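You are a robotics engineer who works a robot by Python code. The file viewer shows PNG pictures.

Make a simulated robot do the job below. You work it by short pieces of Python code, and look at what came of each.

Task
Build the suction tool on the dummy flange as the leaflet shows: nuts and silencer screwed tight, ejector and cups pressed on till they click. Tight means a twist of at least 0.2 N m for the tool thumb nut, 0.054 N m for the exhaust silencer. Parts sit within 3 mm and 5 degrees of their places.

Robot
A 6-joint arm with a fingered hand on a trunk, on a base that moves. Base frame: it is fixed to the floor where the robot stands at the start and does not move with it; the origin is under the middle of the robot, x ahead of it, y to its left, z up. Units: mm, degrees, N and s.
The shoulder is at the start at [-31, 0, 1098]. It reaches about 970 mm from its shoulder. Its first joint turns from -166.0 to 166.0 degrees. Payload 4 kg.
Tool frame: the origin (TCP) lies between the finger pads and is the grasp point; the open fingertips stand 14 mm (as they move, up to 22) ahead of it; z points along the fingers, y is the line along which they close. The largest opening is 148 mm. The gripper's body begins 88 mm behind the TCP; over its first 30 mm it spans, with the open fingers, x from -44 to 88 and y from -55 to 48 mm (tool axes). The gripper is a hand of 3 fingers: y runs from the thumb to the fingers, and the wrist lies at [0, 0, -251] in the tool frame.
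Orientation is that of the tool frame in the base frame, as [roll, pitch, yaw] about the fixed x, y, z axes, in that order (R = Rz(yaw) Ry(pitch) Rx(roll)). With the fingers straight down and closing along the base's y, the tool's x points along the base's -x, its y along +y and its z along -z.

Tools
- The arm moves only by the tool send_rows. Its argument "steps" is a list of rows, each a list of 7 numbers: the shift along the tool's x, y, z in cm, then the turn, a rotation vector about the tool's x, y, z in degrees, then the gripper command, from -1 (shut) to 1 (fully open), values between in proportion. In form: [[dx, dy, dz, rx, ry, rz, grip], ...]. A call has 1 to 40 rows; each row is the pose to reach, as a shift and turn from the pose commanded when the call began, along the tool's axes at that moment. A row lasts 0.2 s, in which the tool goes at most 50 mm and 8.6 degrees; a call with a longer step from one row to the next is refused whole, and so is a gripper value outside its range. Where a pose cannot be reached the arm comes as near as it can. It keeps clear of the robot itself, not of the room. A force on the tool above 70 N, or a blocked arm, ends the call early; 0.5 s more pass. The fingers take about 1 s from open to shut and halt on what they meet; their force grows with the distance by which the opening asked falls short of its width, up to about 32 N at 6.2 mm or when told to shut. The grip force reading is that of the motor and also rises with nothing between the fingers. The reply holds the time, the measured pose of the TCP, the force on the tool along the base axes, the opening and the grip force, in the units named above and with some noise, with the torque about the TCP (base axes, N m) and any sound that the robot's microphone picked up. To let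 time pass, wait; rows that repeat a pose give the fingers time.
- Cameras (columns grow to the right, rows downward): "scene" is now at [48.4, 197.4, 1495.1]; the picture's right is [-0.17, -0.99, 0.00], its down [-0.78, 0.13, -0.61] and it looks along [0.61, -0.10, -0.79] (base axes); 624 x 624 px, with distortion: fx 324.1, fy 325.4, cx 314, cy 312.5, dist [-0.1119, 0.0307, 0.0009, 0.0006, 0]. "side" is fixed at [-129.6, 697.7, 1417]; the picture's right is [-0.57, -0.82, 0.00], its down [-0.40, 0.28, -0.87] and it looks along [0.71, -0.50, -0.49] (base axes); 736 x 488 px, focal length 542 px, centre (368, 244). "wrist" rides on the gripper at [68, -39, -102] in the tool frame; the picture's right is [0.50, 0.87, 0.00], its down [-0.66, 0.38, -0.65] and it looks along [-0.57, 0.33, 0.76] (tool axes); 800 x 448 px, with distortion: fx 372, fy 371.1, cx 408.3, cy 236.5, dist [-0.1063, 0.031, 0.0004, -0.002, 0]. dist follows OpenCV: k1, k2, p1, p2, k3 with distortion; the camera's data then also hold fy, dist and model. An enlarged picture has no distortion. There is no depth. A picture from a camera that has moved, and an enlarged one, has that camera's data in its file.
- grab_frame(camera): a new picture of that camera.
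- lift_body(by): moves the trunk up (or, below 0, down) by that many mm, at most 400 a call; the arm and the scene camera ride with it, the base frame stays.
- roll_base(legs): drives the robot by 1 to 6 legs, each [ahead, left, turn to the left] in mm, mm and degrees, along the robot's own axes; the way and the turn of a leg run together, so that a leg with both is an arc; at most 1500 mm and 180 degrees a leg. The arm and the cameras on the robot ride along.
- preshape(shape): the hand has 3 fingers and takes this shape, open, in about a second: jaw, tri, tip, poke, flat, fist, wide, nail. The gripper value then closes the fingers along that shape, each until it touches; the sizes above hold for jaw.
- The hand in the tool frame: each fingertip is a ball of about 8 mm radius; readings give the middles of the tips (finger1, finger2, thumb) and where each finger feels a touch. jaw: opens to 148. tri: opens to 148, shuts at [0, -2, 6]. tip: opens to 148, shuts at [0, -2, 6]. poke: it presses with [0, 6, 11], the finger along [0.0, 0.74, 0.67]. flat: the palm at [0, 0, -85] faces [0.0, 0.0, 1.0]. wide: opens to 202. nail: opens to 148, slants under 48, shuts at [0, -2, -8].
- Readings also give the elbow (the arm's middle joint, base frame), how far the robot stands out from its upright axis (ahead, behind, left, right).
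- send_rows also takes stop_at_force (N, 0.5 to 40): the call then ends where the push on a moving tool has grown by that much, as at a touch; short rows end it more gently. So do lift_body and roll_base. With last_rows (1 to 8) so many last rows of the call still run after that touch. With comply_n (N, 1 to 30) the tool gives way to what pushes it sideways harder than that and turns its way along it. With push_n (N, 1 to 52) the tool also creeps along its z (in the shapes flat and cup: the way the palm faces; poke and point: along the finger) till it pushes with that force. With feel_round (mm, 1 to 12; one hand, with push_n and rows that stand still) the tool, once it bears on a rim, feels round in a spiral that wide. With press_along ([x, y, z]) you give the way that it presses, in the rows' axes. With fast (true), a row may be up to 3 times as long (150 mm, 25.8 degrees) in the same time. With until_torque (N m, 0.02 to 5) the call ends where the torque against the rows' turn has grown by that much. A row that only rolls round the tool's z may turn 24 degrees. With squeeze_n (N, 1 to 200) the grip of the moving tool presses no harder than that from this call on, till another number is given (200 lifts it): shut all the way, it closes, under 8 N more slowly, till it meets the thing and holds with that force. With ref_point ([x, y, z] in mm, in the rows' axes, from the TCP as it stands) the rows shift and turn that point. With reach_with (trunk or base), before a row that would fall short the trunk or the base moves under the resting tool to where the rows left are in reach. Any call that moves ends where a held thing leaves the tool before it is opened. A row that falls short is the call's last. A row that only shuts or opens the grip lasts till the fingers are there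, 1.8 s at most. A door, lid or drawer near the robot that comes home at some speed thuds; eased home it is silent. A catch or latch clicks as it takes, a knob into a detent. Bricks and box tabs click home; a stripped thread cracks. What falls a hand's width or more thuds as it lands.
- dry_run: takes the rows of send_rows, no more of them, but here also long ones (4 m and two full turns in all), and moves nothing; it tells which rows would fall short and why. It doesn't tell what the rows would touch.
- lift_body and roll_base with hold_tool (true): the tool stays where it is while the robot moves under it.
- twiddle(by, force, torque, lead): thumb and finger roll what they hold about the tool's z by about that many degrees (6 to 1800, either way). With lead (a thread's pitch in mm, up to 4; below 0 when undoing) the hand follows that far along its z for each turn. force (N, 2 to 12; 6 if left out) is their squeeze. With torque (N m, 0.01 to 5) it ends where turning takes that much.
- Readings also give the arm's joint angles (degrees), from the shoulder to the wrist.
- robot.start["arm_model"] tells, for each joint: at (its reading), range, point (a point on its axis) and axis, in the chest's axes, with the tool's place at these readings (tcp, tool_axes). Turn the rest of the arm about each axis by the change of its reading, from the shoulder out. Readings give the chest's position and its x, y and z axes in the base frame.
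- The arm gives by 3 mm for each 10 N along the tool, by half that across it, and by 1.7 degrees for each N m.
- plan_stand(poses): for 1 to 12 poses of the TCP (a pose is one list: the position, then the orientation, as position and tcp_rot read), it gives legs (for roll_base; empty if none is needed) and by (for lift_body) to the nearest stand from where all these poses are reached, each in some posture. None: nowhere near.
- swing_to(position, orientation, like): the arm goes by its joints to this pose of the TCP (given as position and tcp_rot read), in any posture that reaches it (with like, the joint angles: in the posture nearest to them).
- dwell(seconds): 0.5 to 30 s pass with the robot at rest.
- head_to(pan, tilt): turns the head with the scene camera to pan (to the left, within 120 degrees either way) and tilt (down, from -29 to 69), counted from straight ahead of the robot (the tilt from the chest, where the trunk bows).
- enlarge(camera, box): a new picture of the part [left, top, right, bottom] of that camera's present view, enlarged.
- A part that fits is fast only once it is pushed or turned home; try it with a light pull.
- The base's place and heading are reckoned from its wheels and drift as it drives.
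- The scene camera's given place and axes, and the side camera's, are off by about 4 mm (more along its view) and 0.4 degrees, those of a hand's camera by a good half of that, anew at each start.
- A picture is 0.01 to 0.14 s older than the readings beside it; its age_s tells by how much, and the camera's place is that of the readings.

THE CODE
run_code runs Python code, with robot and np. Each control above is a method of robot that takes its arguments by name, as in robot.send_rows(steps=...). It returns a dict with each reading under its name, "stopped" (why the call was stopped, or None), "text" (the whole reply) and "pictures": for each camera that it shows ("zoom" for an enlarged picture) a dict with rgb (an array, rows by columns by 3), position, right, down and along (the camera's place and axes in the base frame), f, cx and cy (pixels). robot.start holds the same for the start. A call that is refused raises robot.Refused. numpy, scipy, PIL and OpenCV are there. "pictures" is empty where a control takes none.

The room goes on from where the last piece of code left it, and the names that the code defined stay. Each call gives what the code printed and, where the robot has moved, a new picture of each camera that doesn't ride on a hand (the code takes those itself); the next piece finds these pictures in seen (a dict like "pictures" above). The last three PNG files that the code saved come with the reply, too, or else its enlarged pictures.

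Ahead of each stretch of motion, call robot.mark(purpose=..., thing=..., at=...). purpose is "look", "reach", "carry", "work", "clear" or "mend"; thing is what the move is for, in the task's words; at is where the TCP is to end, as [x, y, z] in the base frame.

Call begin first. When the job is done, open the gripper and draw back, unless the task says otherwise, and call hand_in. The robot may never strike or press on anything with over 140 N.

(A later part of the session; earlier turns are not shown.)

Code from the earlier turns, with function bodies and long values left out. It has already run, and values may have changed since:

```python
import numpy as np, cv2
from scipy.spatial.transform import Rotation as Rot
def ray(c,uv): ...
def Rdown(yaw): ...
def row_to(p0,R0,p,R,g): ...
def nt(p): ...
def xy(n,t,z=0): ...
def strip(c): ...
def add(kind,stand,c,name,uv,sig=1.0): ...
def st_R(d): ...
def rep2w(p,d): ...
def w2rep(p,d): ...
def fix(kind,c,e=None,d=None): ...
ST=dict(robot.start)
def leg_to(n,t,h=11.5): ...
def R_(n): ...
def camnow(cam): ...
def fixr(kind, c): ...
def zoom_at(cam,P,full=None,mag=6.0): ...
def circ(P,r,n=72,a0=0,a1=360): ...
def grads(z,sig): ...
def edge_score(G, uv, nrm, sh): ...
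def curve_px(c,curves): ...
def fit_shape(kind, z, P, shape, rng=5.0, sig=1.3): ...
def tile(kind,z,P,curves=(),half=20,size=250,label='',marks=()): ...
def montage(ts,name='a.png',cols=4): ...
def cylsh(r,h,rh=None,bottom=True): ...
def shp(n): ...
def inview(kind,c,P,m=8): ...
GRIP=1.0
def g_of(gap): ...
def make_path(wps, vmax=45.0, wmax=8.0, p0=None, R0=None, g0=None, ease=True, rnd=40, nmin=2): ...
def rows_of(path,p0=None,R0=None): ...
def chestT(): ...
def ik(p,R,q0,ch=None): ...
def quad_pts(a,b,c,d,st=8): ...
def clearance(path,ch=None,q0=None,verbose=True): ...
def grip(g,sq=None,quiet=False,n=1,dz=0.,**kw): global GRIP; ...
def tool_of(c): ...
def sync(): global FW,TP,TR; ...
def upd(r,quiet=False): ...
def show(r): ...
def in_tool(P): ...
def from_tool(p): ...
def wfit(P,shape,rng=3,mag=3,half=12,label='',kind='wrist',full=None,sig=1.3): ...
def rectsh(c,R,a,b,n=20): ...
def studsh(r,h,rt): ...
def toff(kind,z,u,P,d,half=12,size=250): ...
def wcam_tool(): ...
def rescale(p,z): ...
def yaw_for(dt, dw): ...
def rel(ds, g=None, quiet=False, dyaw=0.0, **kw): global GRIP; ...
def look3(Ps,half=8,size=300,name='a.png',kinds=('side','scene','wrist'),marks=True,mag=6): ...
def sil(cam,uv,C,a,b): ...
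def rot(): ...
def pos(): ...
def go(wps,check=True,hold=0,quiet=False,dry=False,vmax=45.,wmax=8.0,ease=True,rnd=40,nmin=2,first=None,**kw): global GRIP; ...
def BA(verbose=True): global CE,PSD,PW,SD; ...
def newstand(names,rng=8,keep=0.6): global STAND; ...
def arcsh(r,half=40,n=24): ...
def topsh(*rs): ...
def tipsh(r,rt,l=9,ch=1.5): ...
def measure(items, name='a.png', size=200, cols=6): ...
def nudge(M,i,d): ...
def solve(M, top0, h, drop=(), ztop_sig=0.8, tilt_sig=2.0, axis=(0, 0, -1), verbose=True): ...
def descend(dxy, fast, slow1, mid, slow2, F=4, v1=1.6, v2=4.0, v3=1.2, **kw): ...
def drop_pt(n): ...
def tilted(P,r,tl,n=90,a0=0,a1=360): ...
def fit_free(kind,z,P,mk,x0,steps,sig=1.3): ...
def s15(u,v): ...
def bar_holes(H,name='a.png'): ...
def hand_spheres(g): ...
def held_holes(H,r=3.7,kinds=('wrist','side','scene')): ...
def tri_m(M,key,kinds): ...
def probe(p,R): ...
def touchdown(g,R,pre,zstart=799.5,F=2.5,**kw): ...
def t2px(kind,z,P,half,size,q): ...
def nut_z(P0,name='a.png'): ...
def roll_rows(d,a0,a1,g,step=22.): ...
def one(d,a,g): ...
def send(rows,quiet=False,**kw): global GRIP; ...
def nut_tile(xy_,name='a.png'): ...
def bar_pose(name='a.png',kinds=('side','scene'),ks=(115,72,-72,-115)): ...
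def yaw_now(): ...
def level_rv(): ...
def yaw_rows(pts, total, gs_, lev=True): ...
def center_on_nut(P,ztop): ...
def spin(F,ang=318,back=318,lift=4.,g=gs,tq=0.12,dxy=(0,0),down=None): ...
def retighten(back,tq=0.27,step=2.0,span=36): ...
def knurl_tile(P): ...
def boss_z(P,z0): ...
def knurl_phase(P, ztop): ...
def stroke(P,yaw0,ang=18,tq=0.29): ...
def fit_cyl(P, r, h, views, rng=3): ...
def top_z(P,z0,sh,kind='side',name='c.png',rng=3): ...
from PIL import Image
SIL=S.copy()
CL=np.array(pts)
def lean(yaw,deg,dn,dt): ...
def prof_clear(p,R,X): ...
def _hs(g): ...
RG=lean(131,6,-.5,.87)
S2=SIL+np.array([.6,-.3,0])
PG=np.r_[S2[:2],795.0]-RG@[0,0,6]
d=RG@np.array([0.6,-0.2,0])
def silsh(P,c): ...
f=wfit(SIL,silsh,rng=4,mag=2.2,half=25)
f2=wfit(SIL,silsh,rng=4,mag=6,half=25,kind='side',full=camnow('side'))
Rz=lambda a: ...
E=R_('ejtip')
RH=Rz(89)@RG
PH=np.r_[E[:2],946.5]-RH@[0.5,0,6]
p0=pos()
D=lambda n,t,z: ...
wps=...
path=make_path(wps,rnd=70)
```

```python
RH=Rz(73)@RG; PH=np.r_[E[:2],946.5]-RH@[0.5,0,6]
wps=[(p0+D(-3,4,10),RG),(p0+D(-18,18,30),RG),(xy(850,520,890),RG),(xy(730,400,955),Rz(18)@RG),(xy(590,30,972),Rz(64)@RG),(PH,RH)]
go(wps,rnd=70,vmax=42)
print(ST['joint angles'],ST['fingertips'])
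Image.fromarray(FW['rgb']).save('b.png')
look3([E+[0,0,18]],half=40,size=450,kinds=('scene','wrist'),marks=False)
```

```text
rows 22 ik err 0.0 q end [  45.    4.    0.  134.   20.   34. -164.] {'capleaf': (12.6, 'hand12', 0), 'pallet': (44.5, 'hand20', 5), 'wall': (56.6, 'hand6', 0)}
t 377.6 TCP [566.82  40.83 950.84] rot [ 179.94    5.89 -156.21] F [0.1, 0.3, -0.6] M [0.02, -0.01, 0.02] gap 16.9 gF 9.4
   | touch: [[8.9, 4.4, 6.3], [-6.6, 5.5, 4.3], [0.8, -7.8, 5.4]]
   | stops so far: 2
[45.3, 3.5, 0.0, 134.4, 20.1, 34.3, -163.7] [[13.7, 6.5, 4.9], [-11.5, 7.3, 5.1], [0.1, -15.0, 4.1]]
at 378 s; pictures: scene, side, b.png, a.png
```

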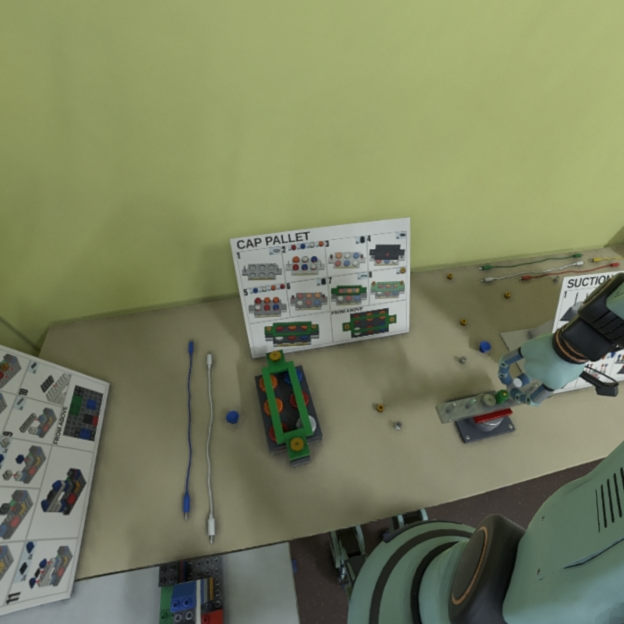

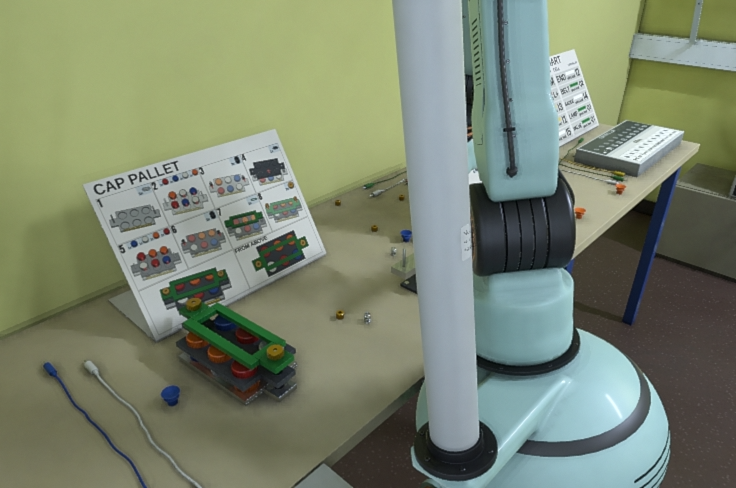

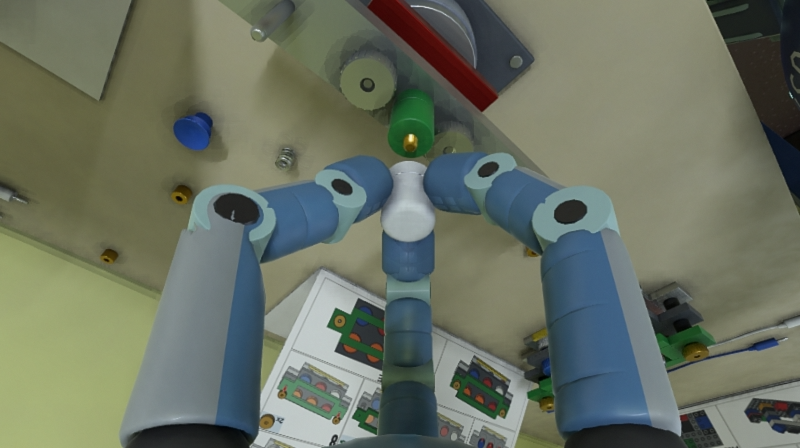

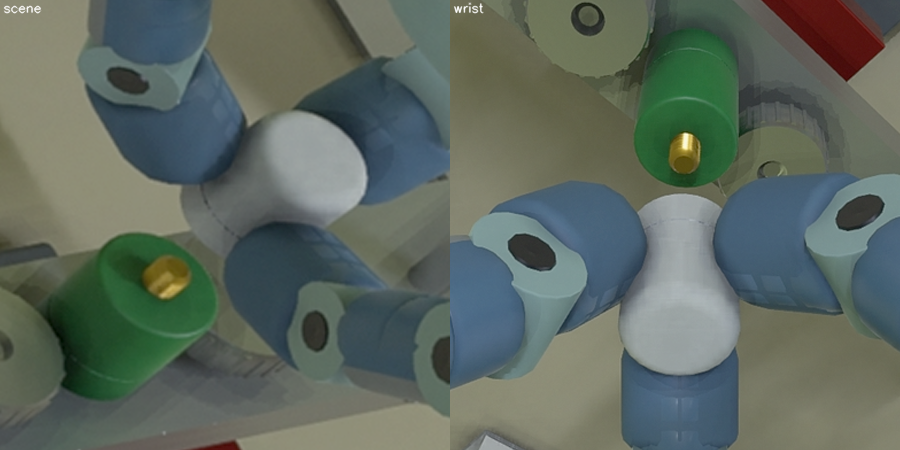

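```python
T0=from_tool([0,0,-0.5]); B0=T0-[0,0,23.6]; ET=np.r_[E[:2],901.9]
def farsh(r,half=110,n=50):
    def f(P,c):
        d=np.array(c['position'])-P; a=np.degrees(np.arctan2(d[1],d[0]))+180; return [circ(P,r,n,a-half,a+half)]
    return f
it=[('scene','top',T0,farsh(9.2),4,16),('scene','bot',B0,arcsh(9.4,50),4,16),('scene','ej',ET,topsh(10.3),3,16),('scene','tip',E,tipsh(3,2.2,6,0.8),2,8),
    ('wrist','top',T0,farsh(9.2),4,16),('wrist','bot',B0,arcsh(9.4,45),4,16),('wrist','ej',ET,topsh(10.3),4,16),('wrist','tip',E,tipsh(3,2.2,6,0.8),4,8),
    ('wrist','nut',np.r_[R_('studL top')[:2],886],topsh(12.6),4,18),('wrist','bush2',R_('bush2'),shp('bush'),5,16)]
M=measure(it,size=280,cols=4)
for m in M: print(m['kind'],m['key'],(m['Q']-m['P']).round(2),round(m['sc'],2))
```

```text
scene top [ 3.52 -3.49  0.  ] 1.45
scene bot [ 3.9  -2.69  0.  ] 0.58
scene ej [-0.44  0.71  0.  ] 0.91
scene tip [-0.06 -0.03  0.  ] 1.02
wrist top [2.94 2.56 0.  ] 1.01
wrist bot [2.47 1.34 0.  ] 1.14
wrist ej [-1.59 -0.82  0.  ] 0.65
wrist tip [-0.95 -0.19  0.  ] 0.86
wrist nut [-0.64 -0.27  0.  ] 0.24
wrist bush2 [-2.11 -0.46  0.  ] 0.88
at 378 s; pictures: a.png
```

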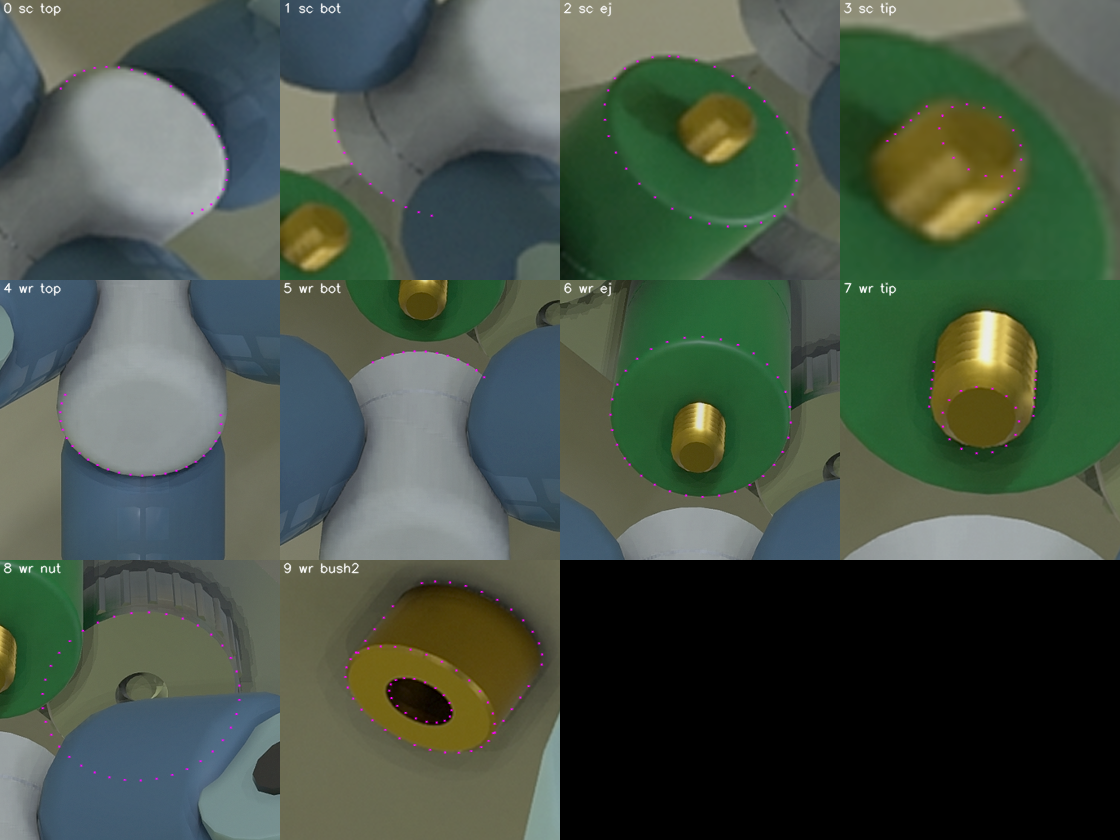

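```python
T,B,x=solve(M,T0+[0,0,2],23.2,drop=(8,),ztop_sig=2)
it=[('scene','top',T,farsh(9.3),1.5,16),('scene','bot',B,arcsh(9.4,45),1.5,16),('scene','ej',ET,topsh(10.2),2,16),('scene','tip',E,tipsh(3,2.2,5,0.8),2,8),
    ('wrist','top',T,farsh(9.3),2.5,16),('wrist','bot',B,arcsh(9.4,42),2.5,16),('wrist','ej',ET,topsh(10.2),3,16),('wrist','tip',E,tipsh(3,2.1,5,0.8),3,8),('wrist','bush2',R_('bush2'),shp('bush'),5,16)]
M=measure(it,size=280,cols=4)
T,B,x=solve(M,T,23.2,ztop_sig=2); print('offset bottom',(B-E),'top',(T-E),'pos',pos())
```

```text
shot [0.88 0.27 0.1 ] top [568.11  40.42 955.7 ] +- [0.15 0.18 0.28] tilt [0.84 0.31] +- [0.71 1.19] bottom [568.45  40.55 932.5 ] 
 res [-0.5  0.   2.4 -0.1  3.7 -2.7 -0.4 -0.4 -0.2 -0.6  0.5  2.3 -0.5  3.3  0.4 -1.9 -0.1  0.1]
shot [0.92 0.3  0.33] top [568.19  40.37 955.34] +- [0.15 0.16 0.26] tilt [1.38 0.89] +- [0.64 0.82] bottom [568.75  40.73 932.14] 
 res [-0.3 -0.   1.   0.1  4.  -2.4  0.1 -0.8 -0.1 -0.3  0.2  0.9 -0.3  2.2  0.3 -2.  -0.   0.1]
offset bottom [-0.58  0.9  23.71] top [-1.13  0.54 46.91] pos [568.01  40.41 951.77]
at 378 s; pictures: a.png
```

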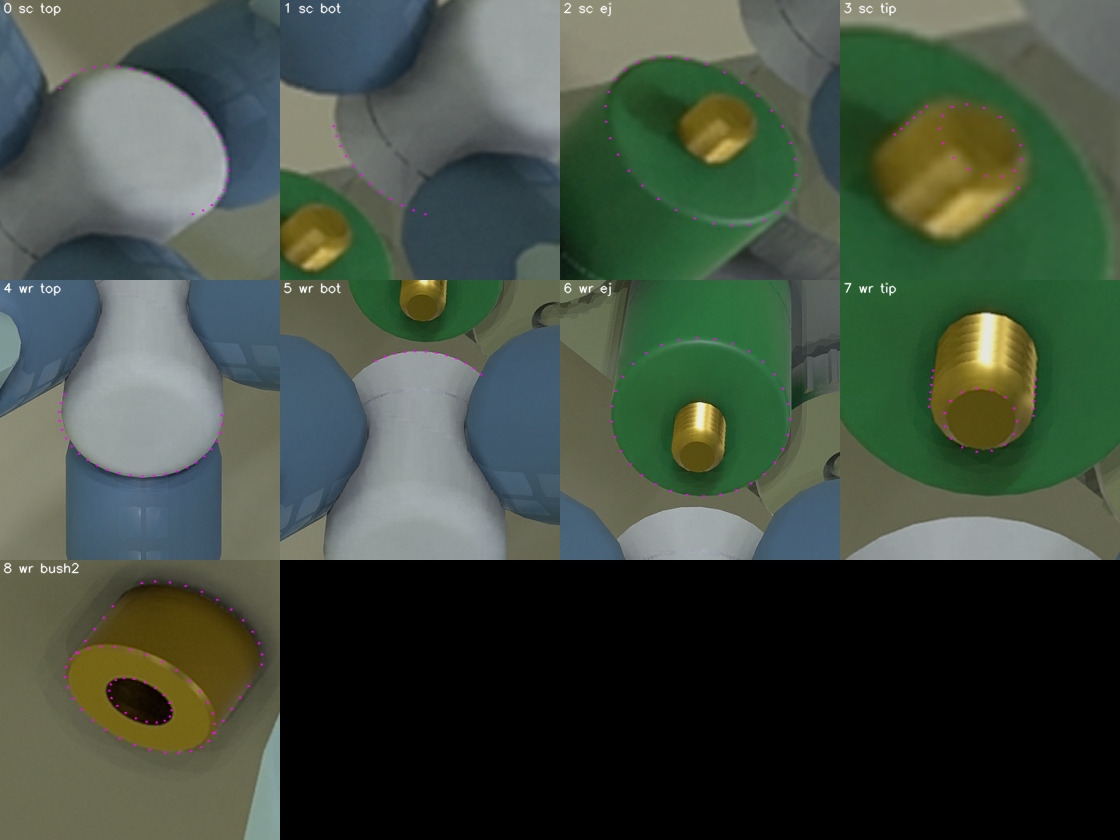

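```python
zs0=pos()[2]
descend((0.65,-0.7),19,31,31,31,F=3,v1=1.2)
look3([E+[0,0,6]],half=28,size=450,kinds=('scene','wrist'),marks=False,name='b.png')
Tn=T+[0.65,-0.7,pos()[2]-zs0]
it=[('scene','top',Tn,farsh(9.3),3,16),('wrist','top',Tn,farsh(9.3),3,16),('wrist','bush2',R_('bush2'),shp('bush'),5,16),('wrist','blue1',R_('blue1'),shp('blue'),5,22)]
M=measure(it,size=250,cols=4)
T2,B2,x=solve(M,Tn,23.2,ztop_sig=2); print('offset top',T2-E,'dropped',T[2]-T2[2])
```

```text
t 380.5 TCP [567.97  40.11 926.16] rot [-179.99    5.93 -156.15] F [-0.3, -0.4, 0.3] M [-0.03, 0.02, 0.0] gap 16.9 gF 8.8
   | touch: [[8.2, 4.7, 5.7], [-7.3, 4.9, 5.2], [1.2, -9.7, 4.3]]
   | stops so far: 2
   | stopped in row 12: the force on the tool changed by as much as was asked; the commanded pose now lies on the row's line, as far along as the tool got
went down 25.1 of 31
shot [ 0.08  0.13 -0.52] top [569.16  39.98 929.1 ] +- [0.28 0.34 0.51] tilt [-0.  0.] +- [2. 2.] bottom [569.16  39.98 905.9 ] 
 res [-0.   0.3 -0.2  0.2 -0.3 -0.   0.5 -0.2]
offset top [-0.17  0.14 20.67] dropped 26.23703554359554
at 381 s; pictures: scene, side, b.png, a.png
```

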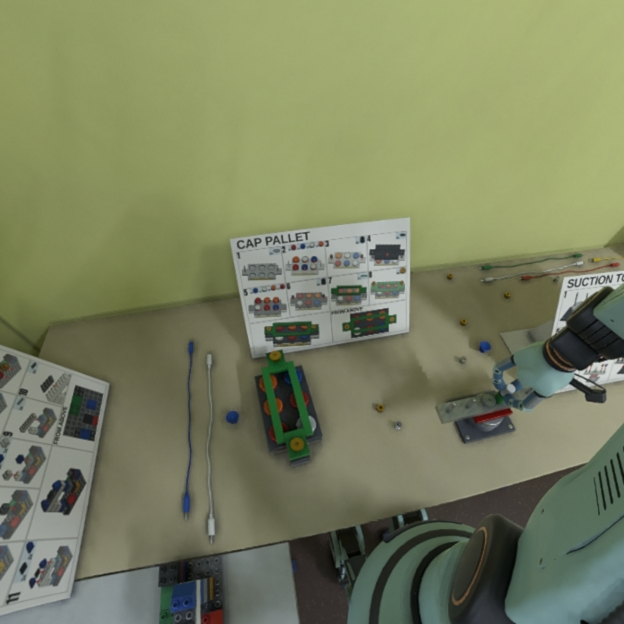

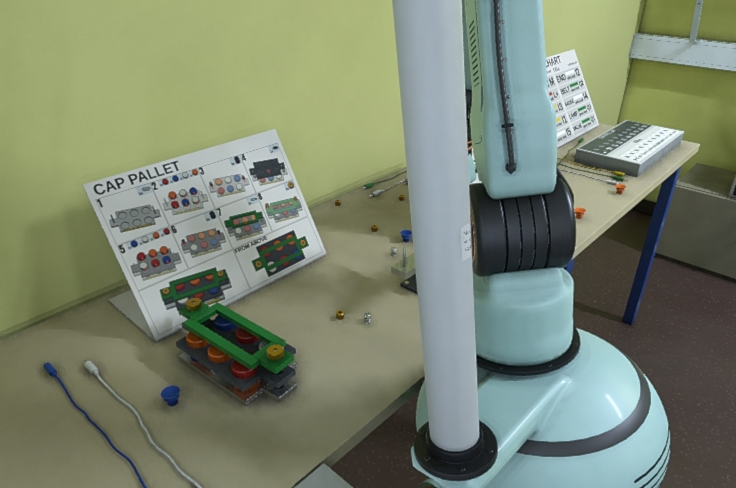

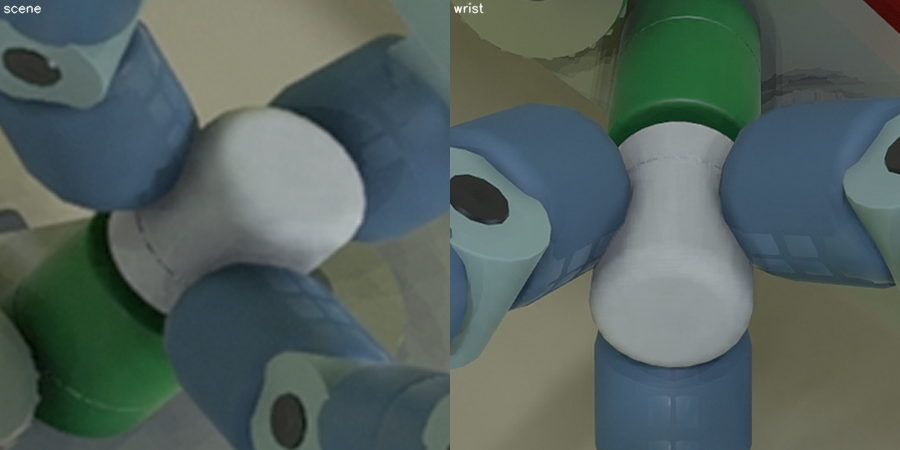

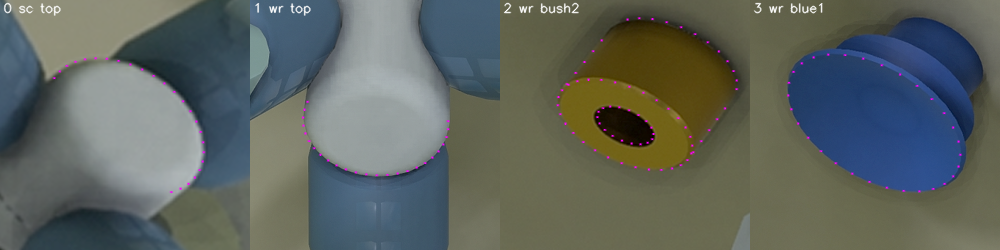

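```python
def cone_rows(A,push=0.9,lead=1.0,c=(0.6,0,5.3),step=8.4,g=-1):
    R0=rot(); c=np.array(c); n=int(np.ceil(A/step)); rows=[]; path=[]
    for a in np.linspace(0,A,n+1)[1:]:
        Rn=Rz(-a)@R0; d=R0@c-Rn@c+[0,0,-(push*min(1,a/20)+lead*a/360)]
        rows.append([*map(float,R0.T@d/10),*map(float,R0.T@np.array([0,0,-a])),g]); path.append((pos()+d,Rn,g))
    return rows,path
rows,path=cone_rows(310)
b,e,qs=clearance(path); print(np.array(qs)[::3].round(0))
print(robot.dry_run(steps=rows)['text'].split('\n')[0])
```

```text
rows 37 ik err 0.0 q end [ 45.  10.   0. 132.  21.  36. 145.] {}
[[  44.    7.    0.  136.   23.   29. -158.]
 [  43.    6.    0.  137.   19.   26. -128.]
 [  41.    6.    0.  137.   12.   25.  -95.]
 [  39.    6.    0.  137.    6.   25.  -62.]
 [  38.    7.    0.  135.    1.   28.  -31.]
 [  37.    8.    0.  133.   -1.   31.   -4.]
 [  37.    9.    0.  131.   -0.   34.   20.]
 [  38.   10.    0.  130.    2.   37.   42.]
 [  40.   11.    0.  129.    5.   39.   63.]
 [  41.   11.    0.  128.    9.   40.   83.]
 [  43.   11.    0.  129.   13.   39.  103.]
 [  44.   11.    0.  130.   17.   38.  124.]
 [  45.   10.    0.  132.   21.   36.  145.]]
every row is in reach
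at 381 s; pictures: scene, side
```

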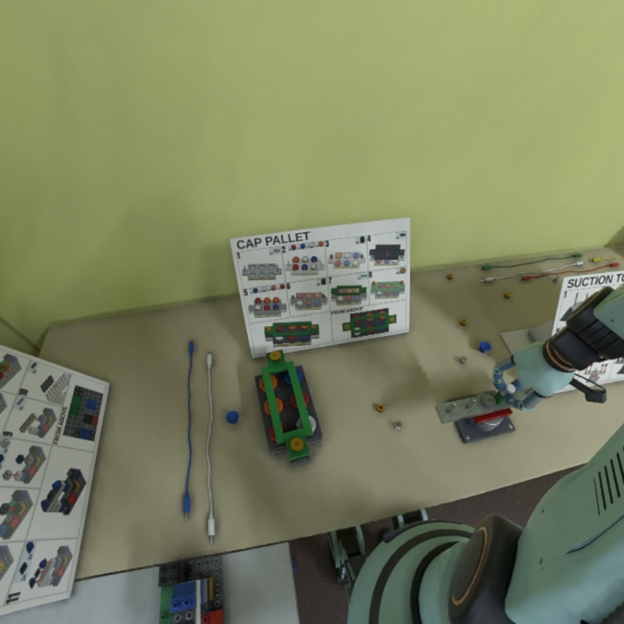

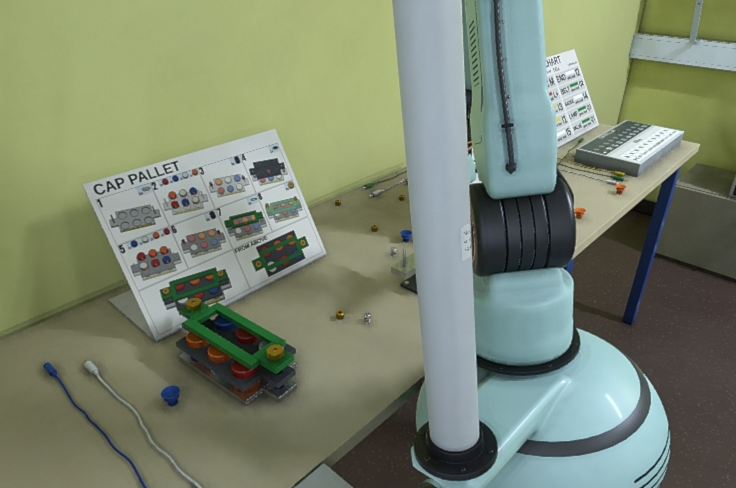

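```python
robot.mark(purpose='work',thing='exhaust silencer',at=[float(v) for v in pos()-[0,0,4]])
send(rows,until_torque=0.08)
print(ST['joint angles'],ST['fingertips'])
def sil_top(z0,name='a.png'):
    Tn=np.r_[E[:2],z0]
    it=[('scene','top',Tn,farsh(9.3),2,16),('wrist','top',Tn,farsh(9.3),3,16)]
    M=measure(it,name,size=300,cols=4); o,v=ray(fixr('scene',M[0]['z']),M[0]['u'])
    s_=((Tn[:2]-o[:2])@v[:2])/(v[:2]@v[:2]); Q=o+v*s_; print('top z',Q[2].round(2),'lateral',(Q-Tn)[:2],'sc',round(M[0]['sc'],2)); return Q[2]
sil_top(928.3)
look3([E+[0,0,4]],half=28,size=450,kinds=('scene','wrist'),marks=False,name='b.png')
```

```text
t 388.3 TCP [568.36  41.06 923.16] rot [ 179.87    5.87 -106.18] F [-1.2, 0.3, -0.5] M [-0.03, 0.03, -0.01] gap 18.3 gF 9.3
   | touch: [[8.2, 4.6, 6.6], [-6.4, 4.9, 4.5], [1.3, -8.9, 5.1]]
   | stops so far: 2
[45.3, 9.8, 0.0, 131.7, 20.4, 35.8, 145.5] [[14.2, 7.3, 5.7], [-11.5, 7.3, 5.1], [0.1, -15.0, 4.1]]
top z 927.64 lateral [-0.24 -0.17] sc 0.55
at 388 s; pictures: scene, side, a.png, b.png
```

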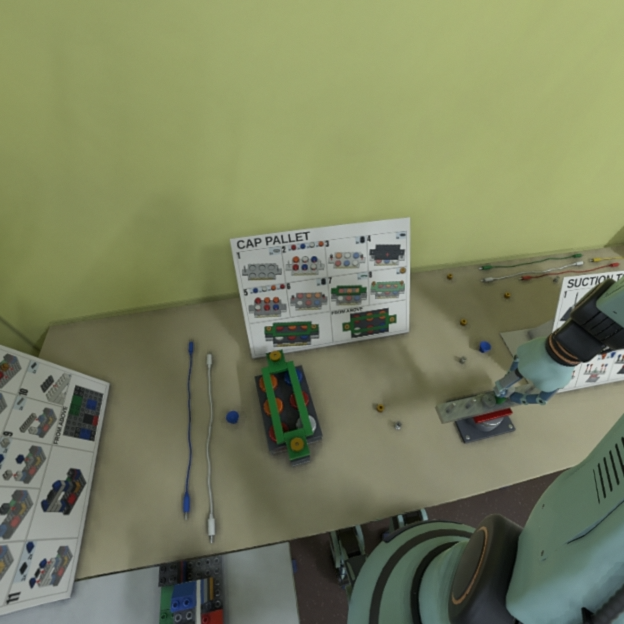

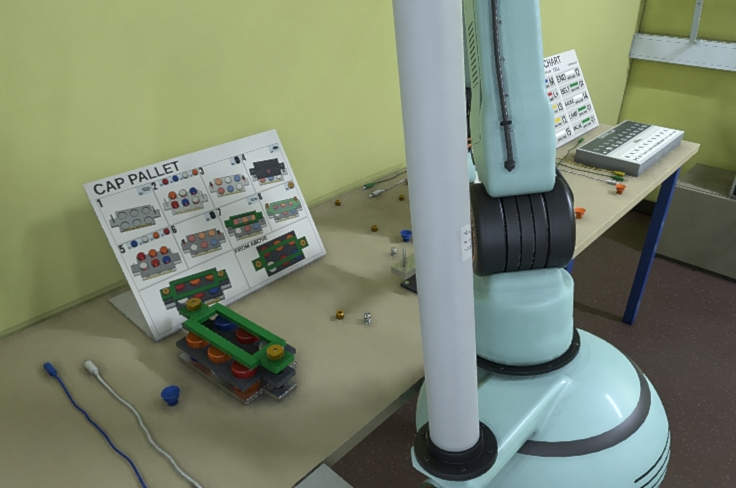

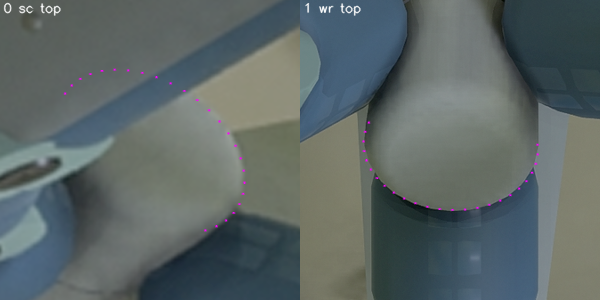

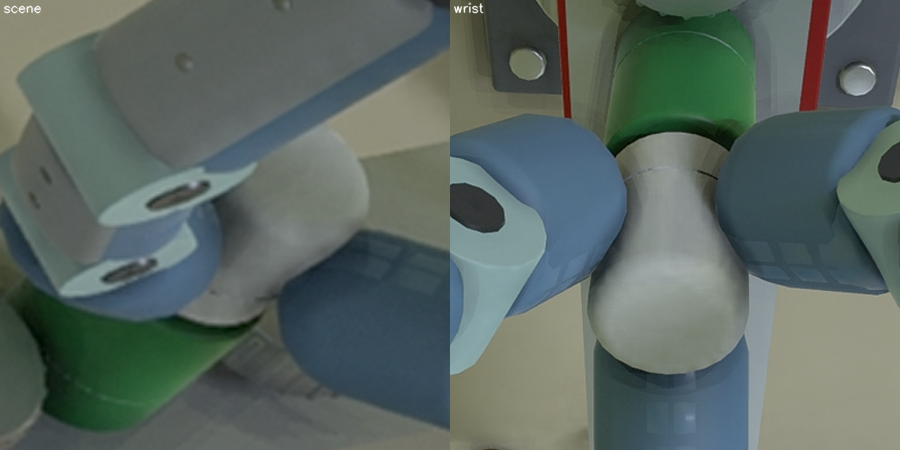

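```python
EXTRA=[]; GMIN=-1
for y in (200,210,215,220): print(y,ik(np.r_[E[:2],924],Rdown(y),[42,8,0,133,10,32,-160])[0].round(0))
R0=rot(); p0=pos(); y0=yaw_now(); print(y0)
C0=np.r_[E[:2],924.0]
go_=g_of(30); ytar=212+0.0; A=(ytar-y0)%360; print(A)
path=[(p0,R0,go_),(C0,Rdown(y0+3),go_)]+[(C0,Rdown(y),go_) for y in np.linspace(y0+3,y0+A,int(np.ceil((A-3)/23))+1)[1:]]
rows=rows_of(path); rows[0]=[0,0,0,0,0,0,go_]
print(robot.dry_run(steps=rows)['text'].split('\n')[0])
send(rows)
print(ST['joint angles'],ST['fingertips'])
sil_top(927.6)
f=wfit(np.r_[E[:2],927.6],farsh(9.3),rng=3,mag=3); print('in tool',in_tool(f['P']),TR.T@(np.r_[E[:2],924]-pos()))
look3([E+[0,0,4]],half=28,size=450,kinds=('scene','wrist'),marks=False,name='b.png')
```

```text
200 [  41.    9.    0.  133.   11.   32. -149.]
210 [  41.    9.    0.  133.   11.   32. -159.]
215 [  41.    9.    0.  133.   11.   32. -164.]
220 [  41.    9.    0.  133.   11.   32. -169.]
-106.1416800167308
318.1416800167308
would fall short: row 10, 11, 12, 13, 14, 15, 16 (row 10: joint 6 at its end (1 is at the shoulder); short by 1.0 mm and 149.0 degrees; another posture of the arm reaches the last pose; with reach_with the robot looks for a place from which the rows are in reach)
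t 392.5 TCP [570.    38.5  924.48] rot [ 179.8     0.12 -147.92] F [-0.7, 0.1, -1.6] M [0.02, -0.02, -0.01] gap 29.9 gF 0.1
   | stops so far: 2
[41.3, 8.8, 0.0, 132.5, 11.1, 32.6, -161.2] [[18.8, 12.4, 5.9], [-20.2, 11.2, 5.5], [-0.4, -22.6, 5.8]]
top z 928.22 lateral [0.01 0.01] sc 1.36
in tool [-1.17  2.05 -3.11] [-0.22  1.43  0.5 ]
at 393 s; pictures: scene, side, a.png, b.png
```

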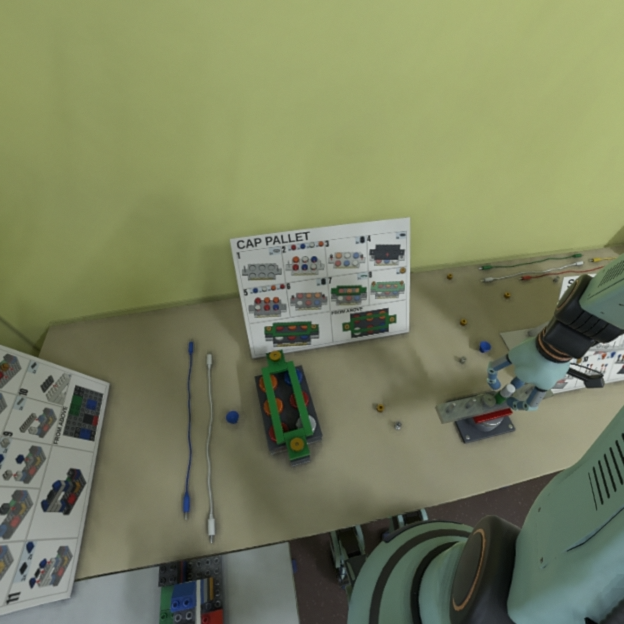

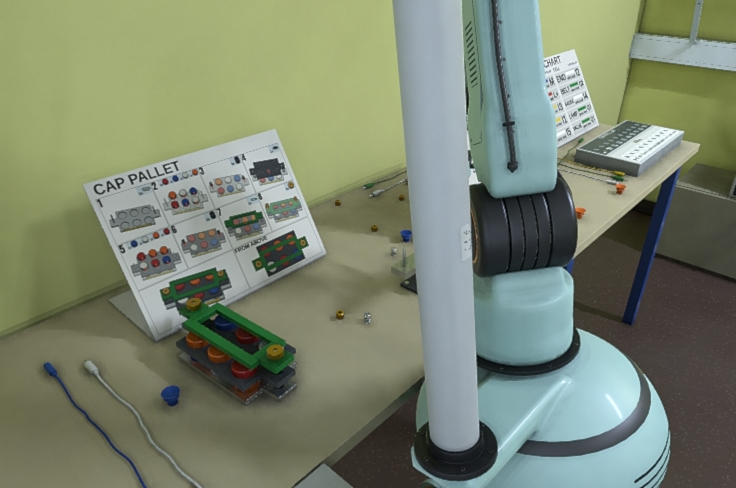

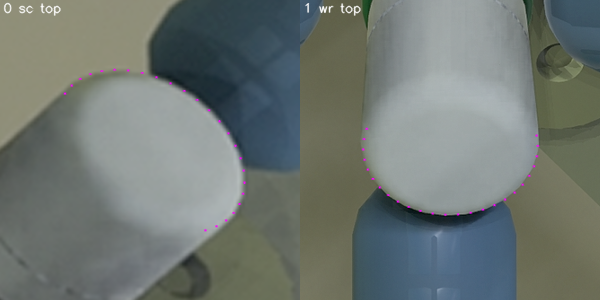

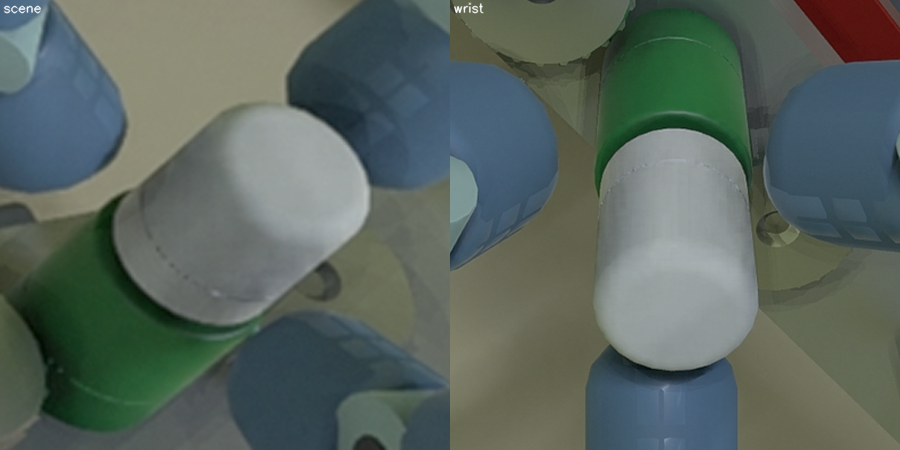

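```python
def stroke(d=(0,0,0),A=324,step=23.2,sq=9,tq=0.07,lead=1.0):
    d=np.array(d,float); R0=rot(); t=R0.T@d/10
    if np.linalg.norm(d)>0.3: send([[*map(float,t),0,0,0,GRIP],[*map(float,t),0,0,0,-1]],squeeze_n=sq,quiet=True)
    else: grip(-1,sq,quiet=True)
    print('gripped',ST['finger_gap'],ST['ft_force'],ST['moment'])
    n=int(np.ceil(A/step)); y0=yaw_now()
    r=send([[0,0,float(lead*a/3600),0,0,float(a),-1] for a in np.linspace(0,A,n+1)[1:]],until_torque=tq)
    print('q7',ST['joint angles'][6]); return r
def unwind(q7=-162,gap=29,d=(0,0,0)):
    A=ST['joint angles'][6]-q7; g=g_of(gap)
    return send([[0,0,0,0,0,0,g]]+roll_rows(d,0,-A,g,step=23.5),quiet=True)
stroke(d=TR@np.array([-0.4,1.5,0]))
unwind()
z1=sil_top(927.3)
f=wfit(np.r_[E[:2],z1],farsh(9.3),rng=3,mag=3); print('in tool',in_tool(f['P']),TR.T@(np.r_[E[:2],924]-pos()),ST['joint angles'])
```

```text
gripped 12.2 [1.2, -0.2, 0.2] [0.0, -0.04, 0.0]
t 397.1 TCP [569.53  41.73 923.84] rot [ 179.81    0.26 -112.21] F [0.3, 0.3, 0.4] M [-0.02, 0.01, 0.01] gap 11.4 gF 6.7
   | touch: [[8.1, 6.0, 7.1], [-8.0, 4.7, 5.9], [0.5, -9.5, 5.6]]
   | stops so far: 2
q7 163.5
top z 927.23 lateral [0.02 0.02] sc 1.4
in tool [-0.31  0.62 -3.75] [ 0.44 -0.1  -0.26] [41.0, 8.9, 0.0, 132.7, 10.8, 32.2, -162.4]
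at 401 s; pictures: scene, side, a.png
```

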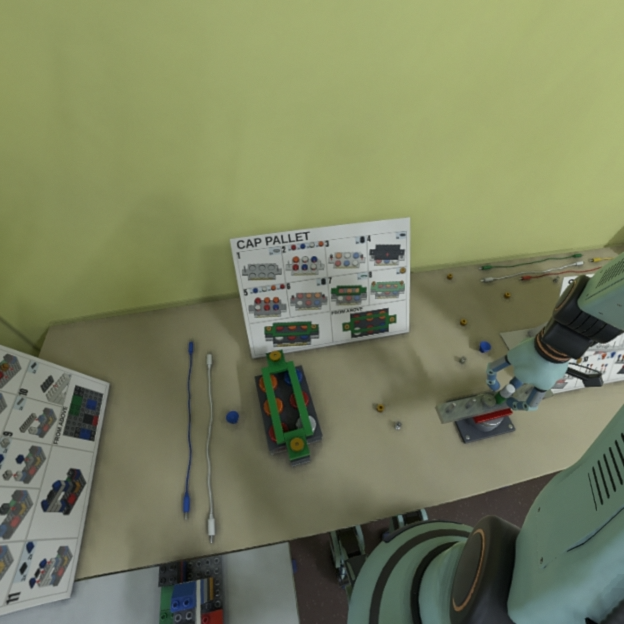

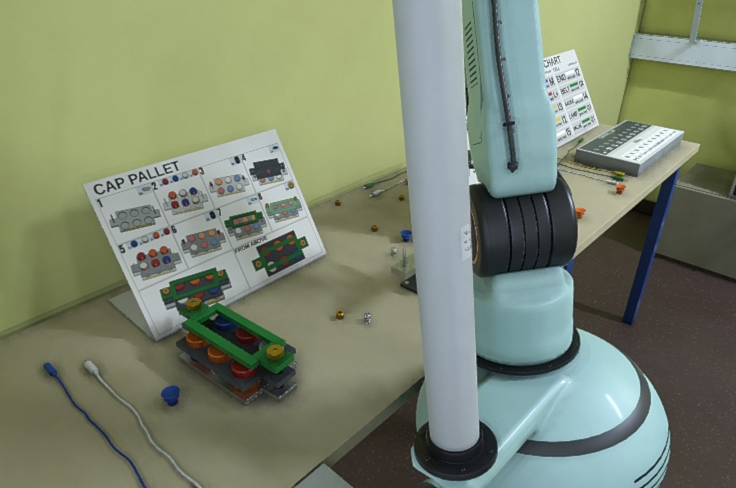

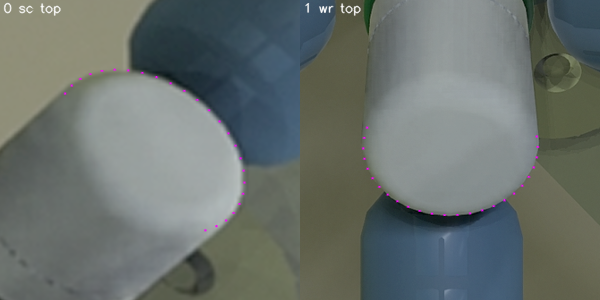

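```python
stroke()
unwind()
z1=sil_top(926.3)
f=wfit(np.r_[E[:2],z1],farsh(9.3),rng=3,mag=3); print('in tool',in_tool(f['P']),TR.T@(np.r_[E[:2],924]-pos()),ST['joint angles'])
look3([E+[0,0,-4]],half=16,size=450,kinds=('scene','wrist'),marks=False,name='b.png')
```

```text
gripped 15.9 [-0.1, 0.7, -0.2] [-0.02, 0.0, -0.03]
t 405.8 TCP [568.07  42.13 922.24] rot [ 179.72    0.13 -110.57] F [-0.3, 0.4, -1.0] M [-0.01, 0.04, 0.04] gap 14.9 gF 6.4
   | touch: [[9.2, 4.6, 6.2], [-7.5, 3.9, 6.1], [1.0, -8.8, 5.7]]
   | stops so far: 2
q7 161.8
top z 926.38 lateral [0.02 0.02] sc 1.42
in tool [ 1.12 -0.55 -5.75] [ 1.14  0.44 -2.49] [40.9, 8.9, 0.0, 132.9, 10.8, 31.9, -161.9]
at 410 s; pictures: scene, side, a.png, b.png
```

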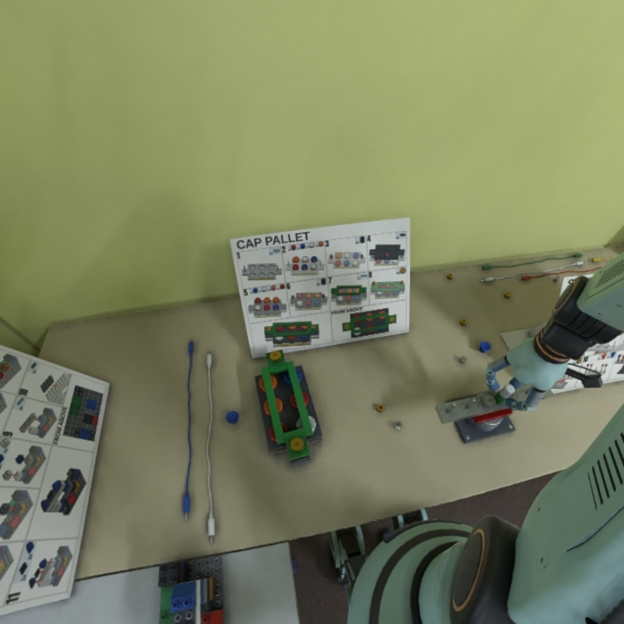

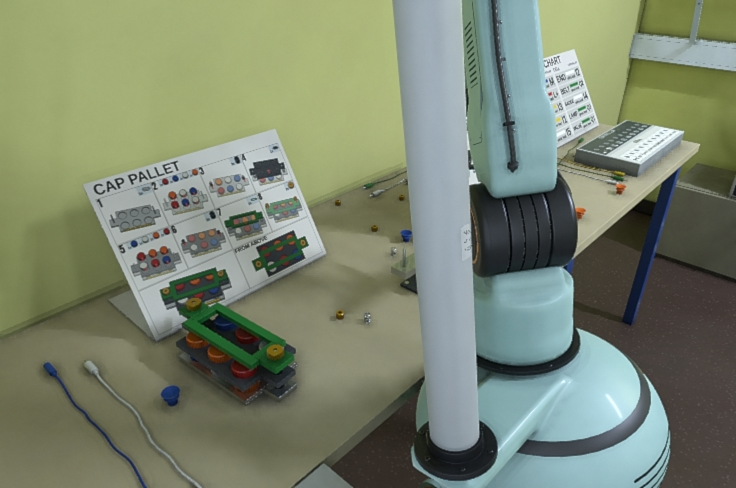

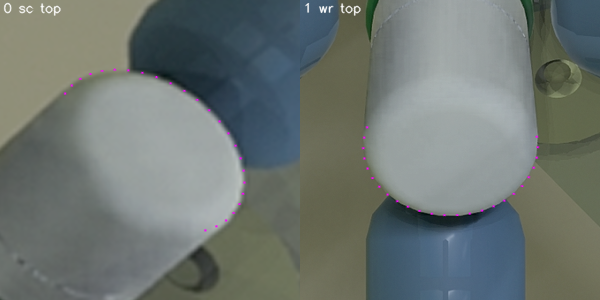

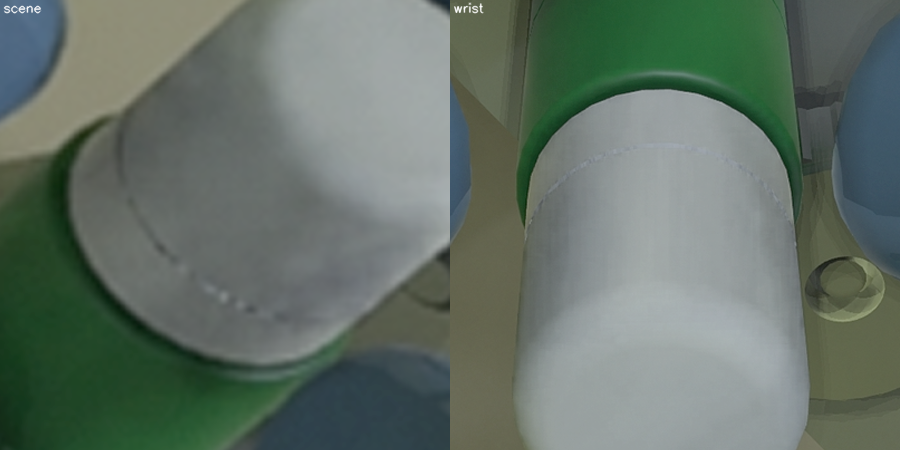

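```python
r=stroke(d=TR@np.array([0.6,0,0]),tq=0.065)
if not r['stopped']:
    unwind()
    z1=sil_top(925.5)
    f=wfit(np.r_[E[:2],z1],farsh(9.3),rng=3,mag=3); print('in tool',in_tool(f['P']),TR.T@(np.r_[E[:2],924]-pos()),ST['joint angles'])
look3([E+[0,0,-4]],half=16,size=450,kinds=('scene','wrist'),marks=False,name='b.png')
```

```text
gripped 16.1 [-0.2, 0.4, 0.3] [0.02, 0.04, 0.0]
t 413.9 TCP [572.02  35.83 920.86] rot [179.97  -0.22 -26.01] F [5.8, -7.6, 0.9] M [-0.06, -0.01, 0.01] gap 13.9 gF 8.8
   | touch: [[0.9, 5.6, 5.3], [-4.3, 7.0, 3.8], [-1.9, -10.5, 5.8]]
   | stops so far: 2
   | stopped in row 12: the torque grew by the amount asked; the commanded pose is now the measured one
q7 76.6
at 414 s; pictures: scene, side, b.png
```

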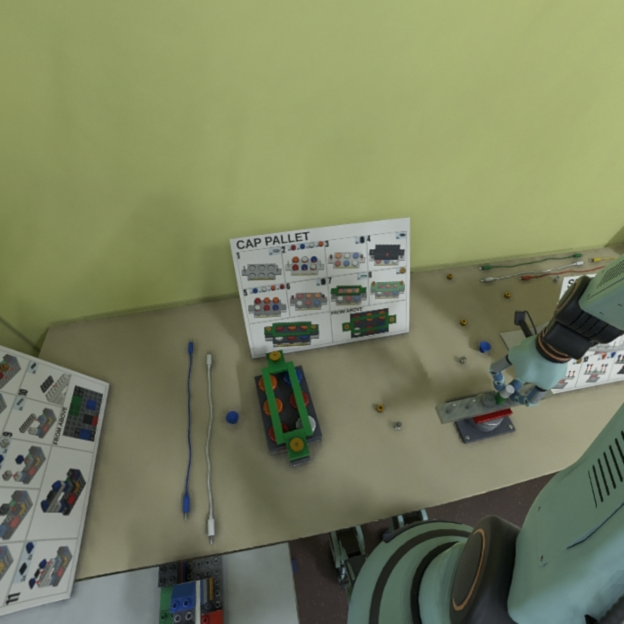

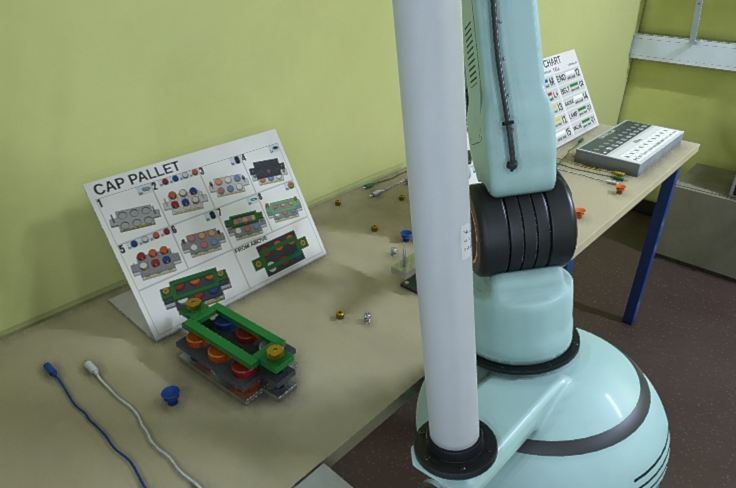

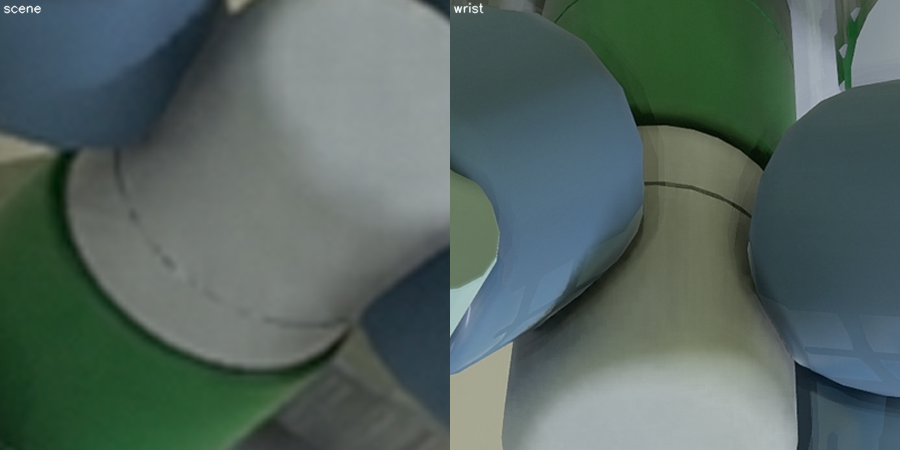

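```python
d=np.r_[E[:2],921.8]-(pos()+TP)/2; d[:2]*=0.85; print(d)
A=ST['joint angles'][6]+48; g=g_of(31)
send([[0,0,0,0,0,0,g]]+one(d,-3,g)+roll_rows(d,-3,-A,g,step=22)); print(ST['joint angles'],ST['fingertips'])
z1=sil_top(925.5)
f=wfit(np.r_[E[:2],z1],farsh(9.3),rng=3,mag=3); print('in tool',in_tool(f['P']),TR.T@(np.r_[E[:2],924]-pos()))
look3([E+[0,0,-4]],half=16,size=450,kinds=('scene','wrist'),marks=False,name='b.png')
```

```text
[-2.48  3.55  0.88]
t 417.8 TCP [568.18  42.3  922.32] rot [179.8    0.07  98.88] F [-0.7, 1.2, 0.6] M [0.01, 0.0, -0.02] gap 32.0 gF 0.0
   | stops so far: 2
[41.0, 8.7, 0.0, 133.2, 11.4, 31.8, -47.9] [[20.0, 12.4, 6.3], [-19.6, 11.7, 5.5], [-0.4, -23.3, 5.9]]
top z 925.83 lateral [0.14 0.1 ] sc 0.58
in tool [-3.2  -0.24 -3.51] [-2.22  0.15 -1.49]
at 418 s; pictures: scene, side, a.png, b.png
```

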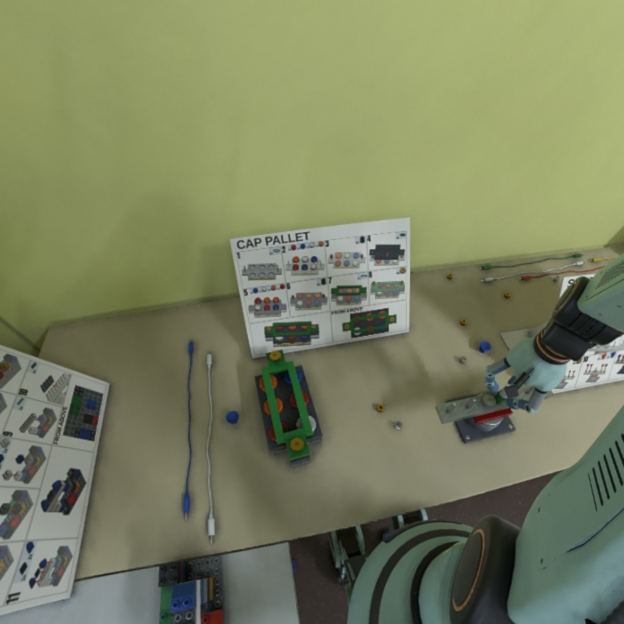

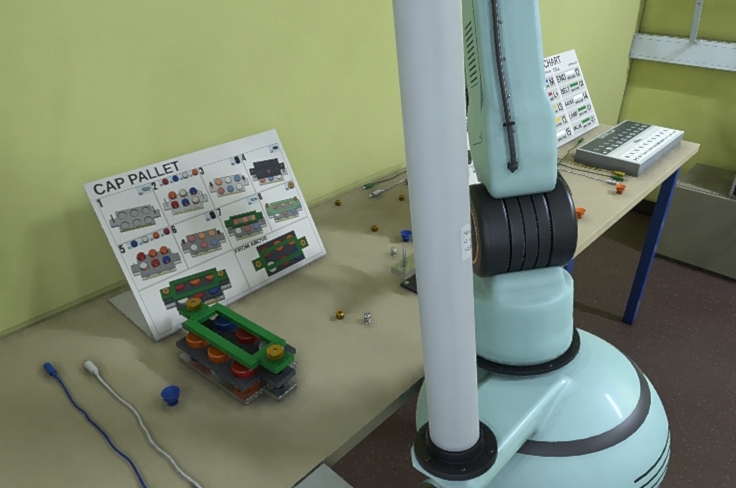

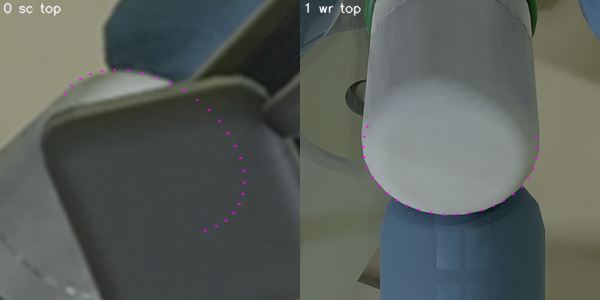

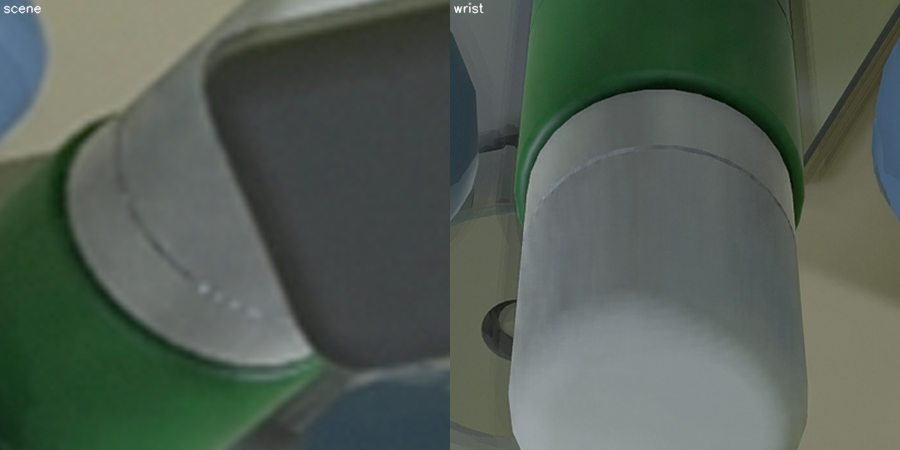

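```python
r=robot.grab_frame(camera='wrist'); print({k:v for k,v in r.items() if k!='pictures'})
r=robot.dry_run(steps=[[0,0,0,0,0,0,GRIP]]); print({k:v for k,v in r.items() if k!='pictures'})
```

```text
{'stopped': None, 'text': 'taken', 'taken': ''}
{'stopped': None, 'text': 'every row is in reach\nfingertips at the last pose, as now bent (base frame): [[577.0, 63.0, 917.0], [584.0, 24.0, 917.0], [546.0, 38.0, 917.0]]', 'every row is in reach': '', 'fingertips at the last pose, as now bent (base frame)': [[577.0, 63.0, 917.0], [584.0, 24.0, 917.0], [546.0, 38.0, 917.0]]}
at 418 s; pictures: scene, side
```

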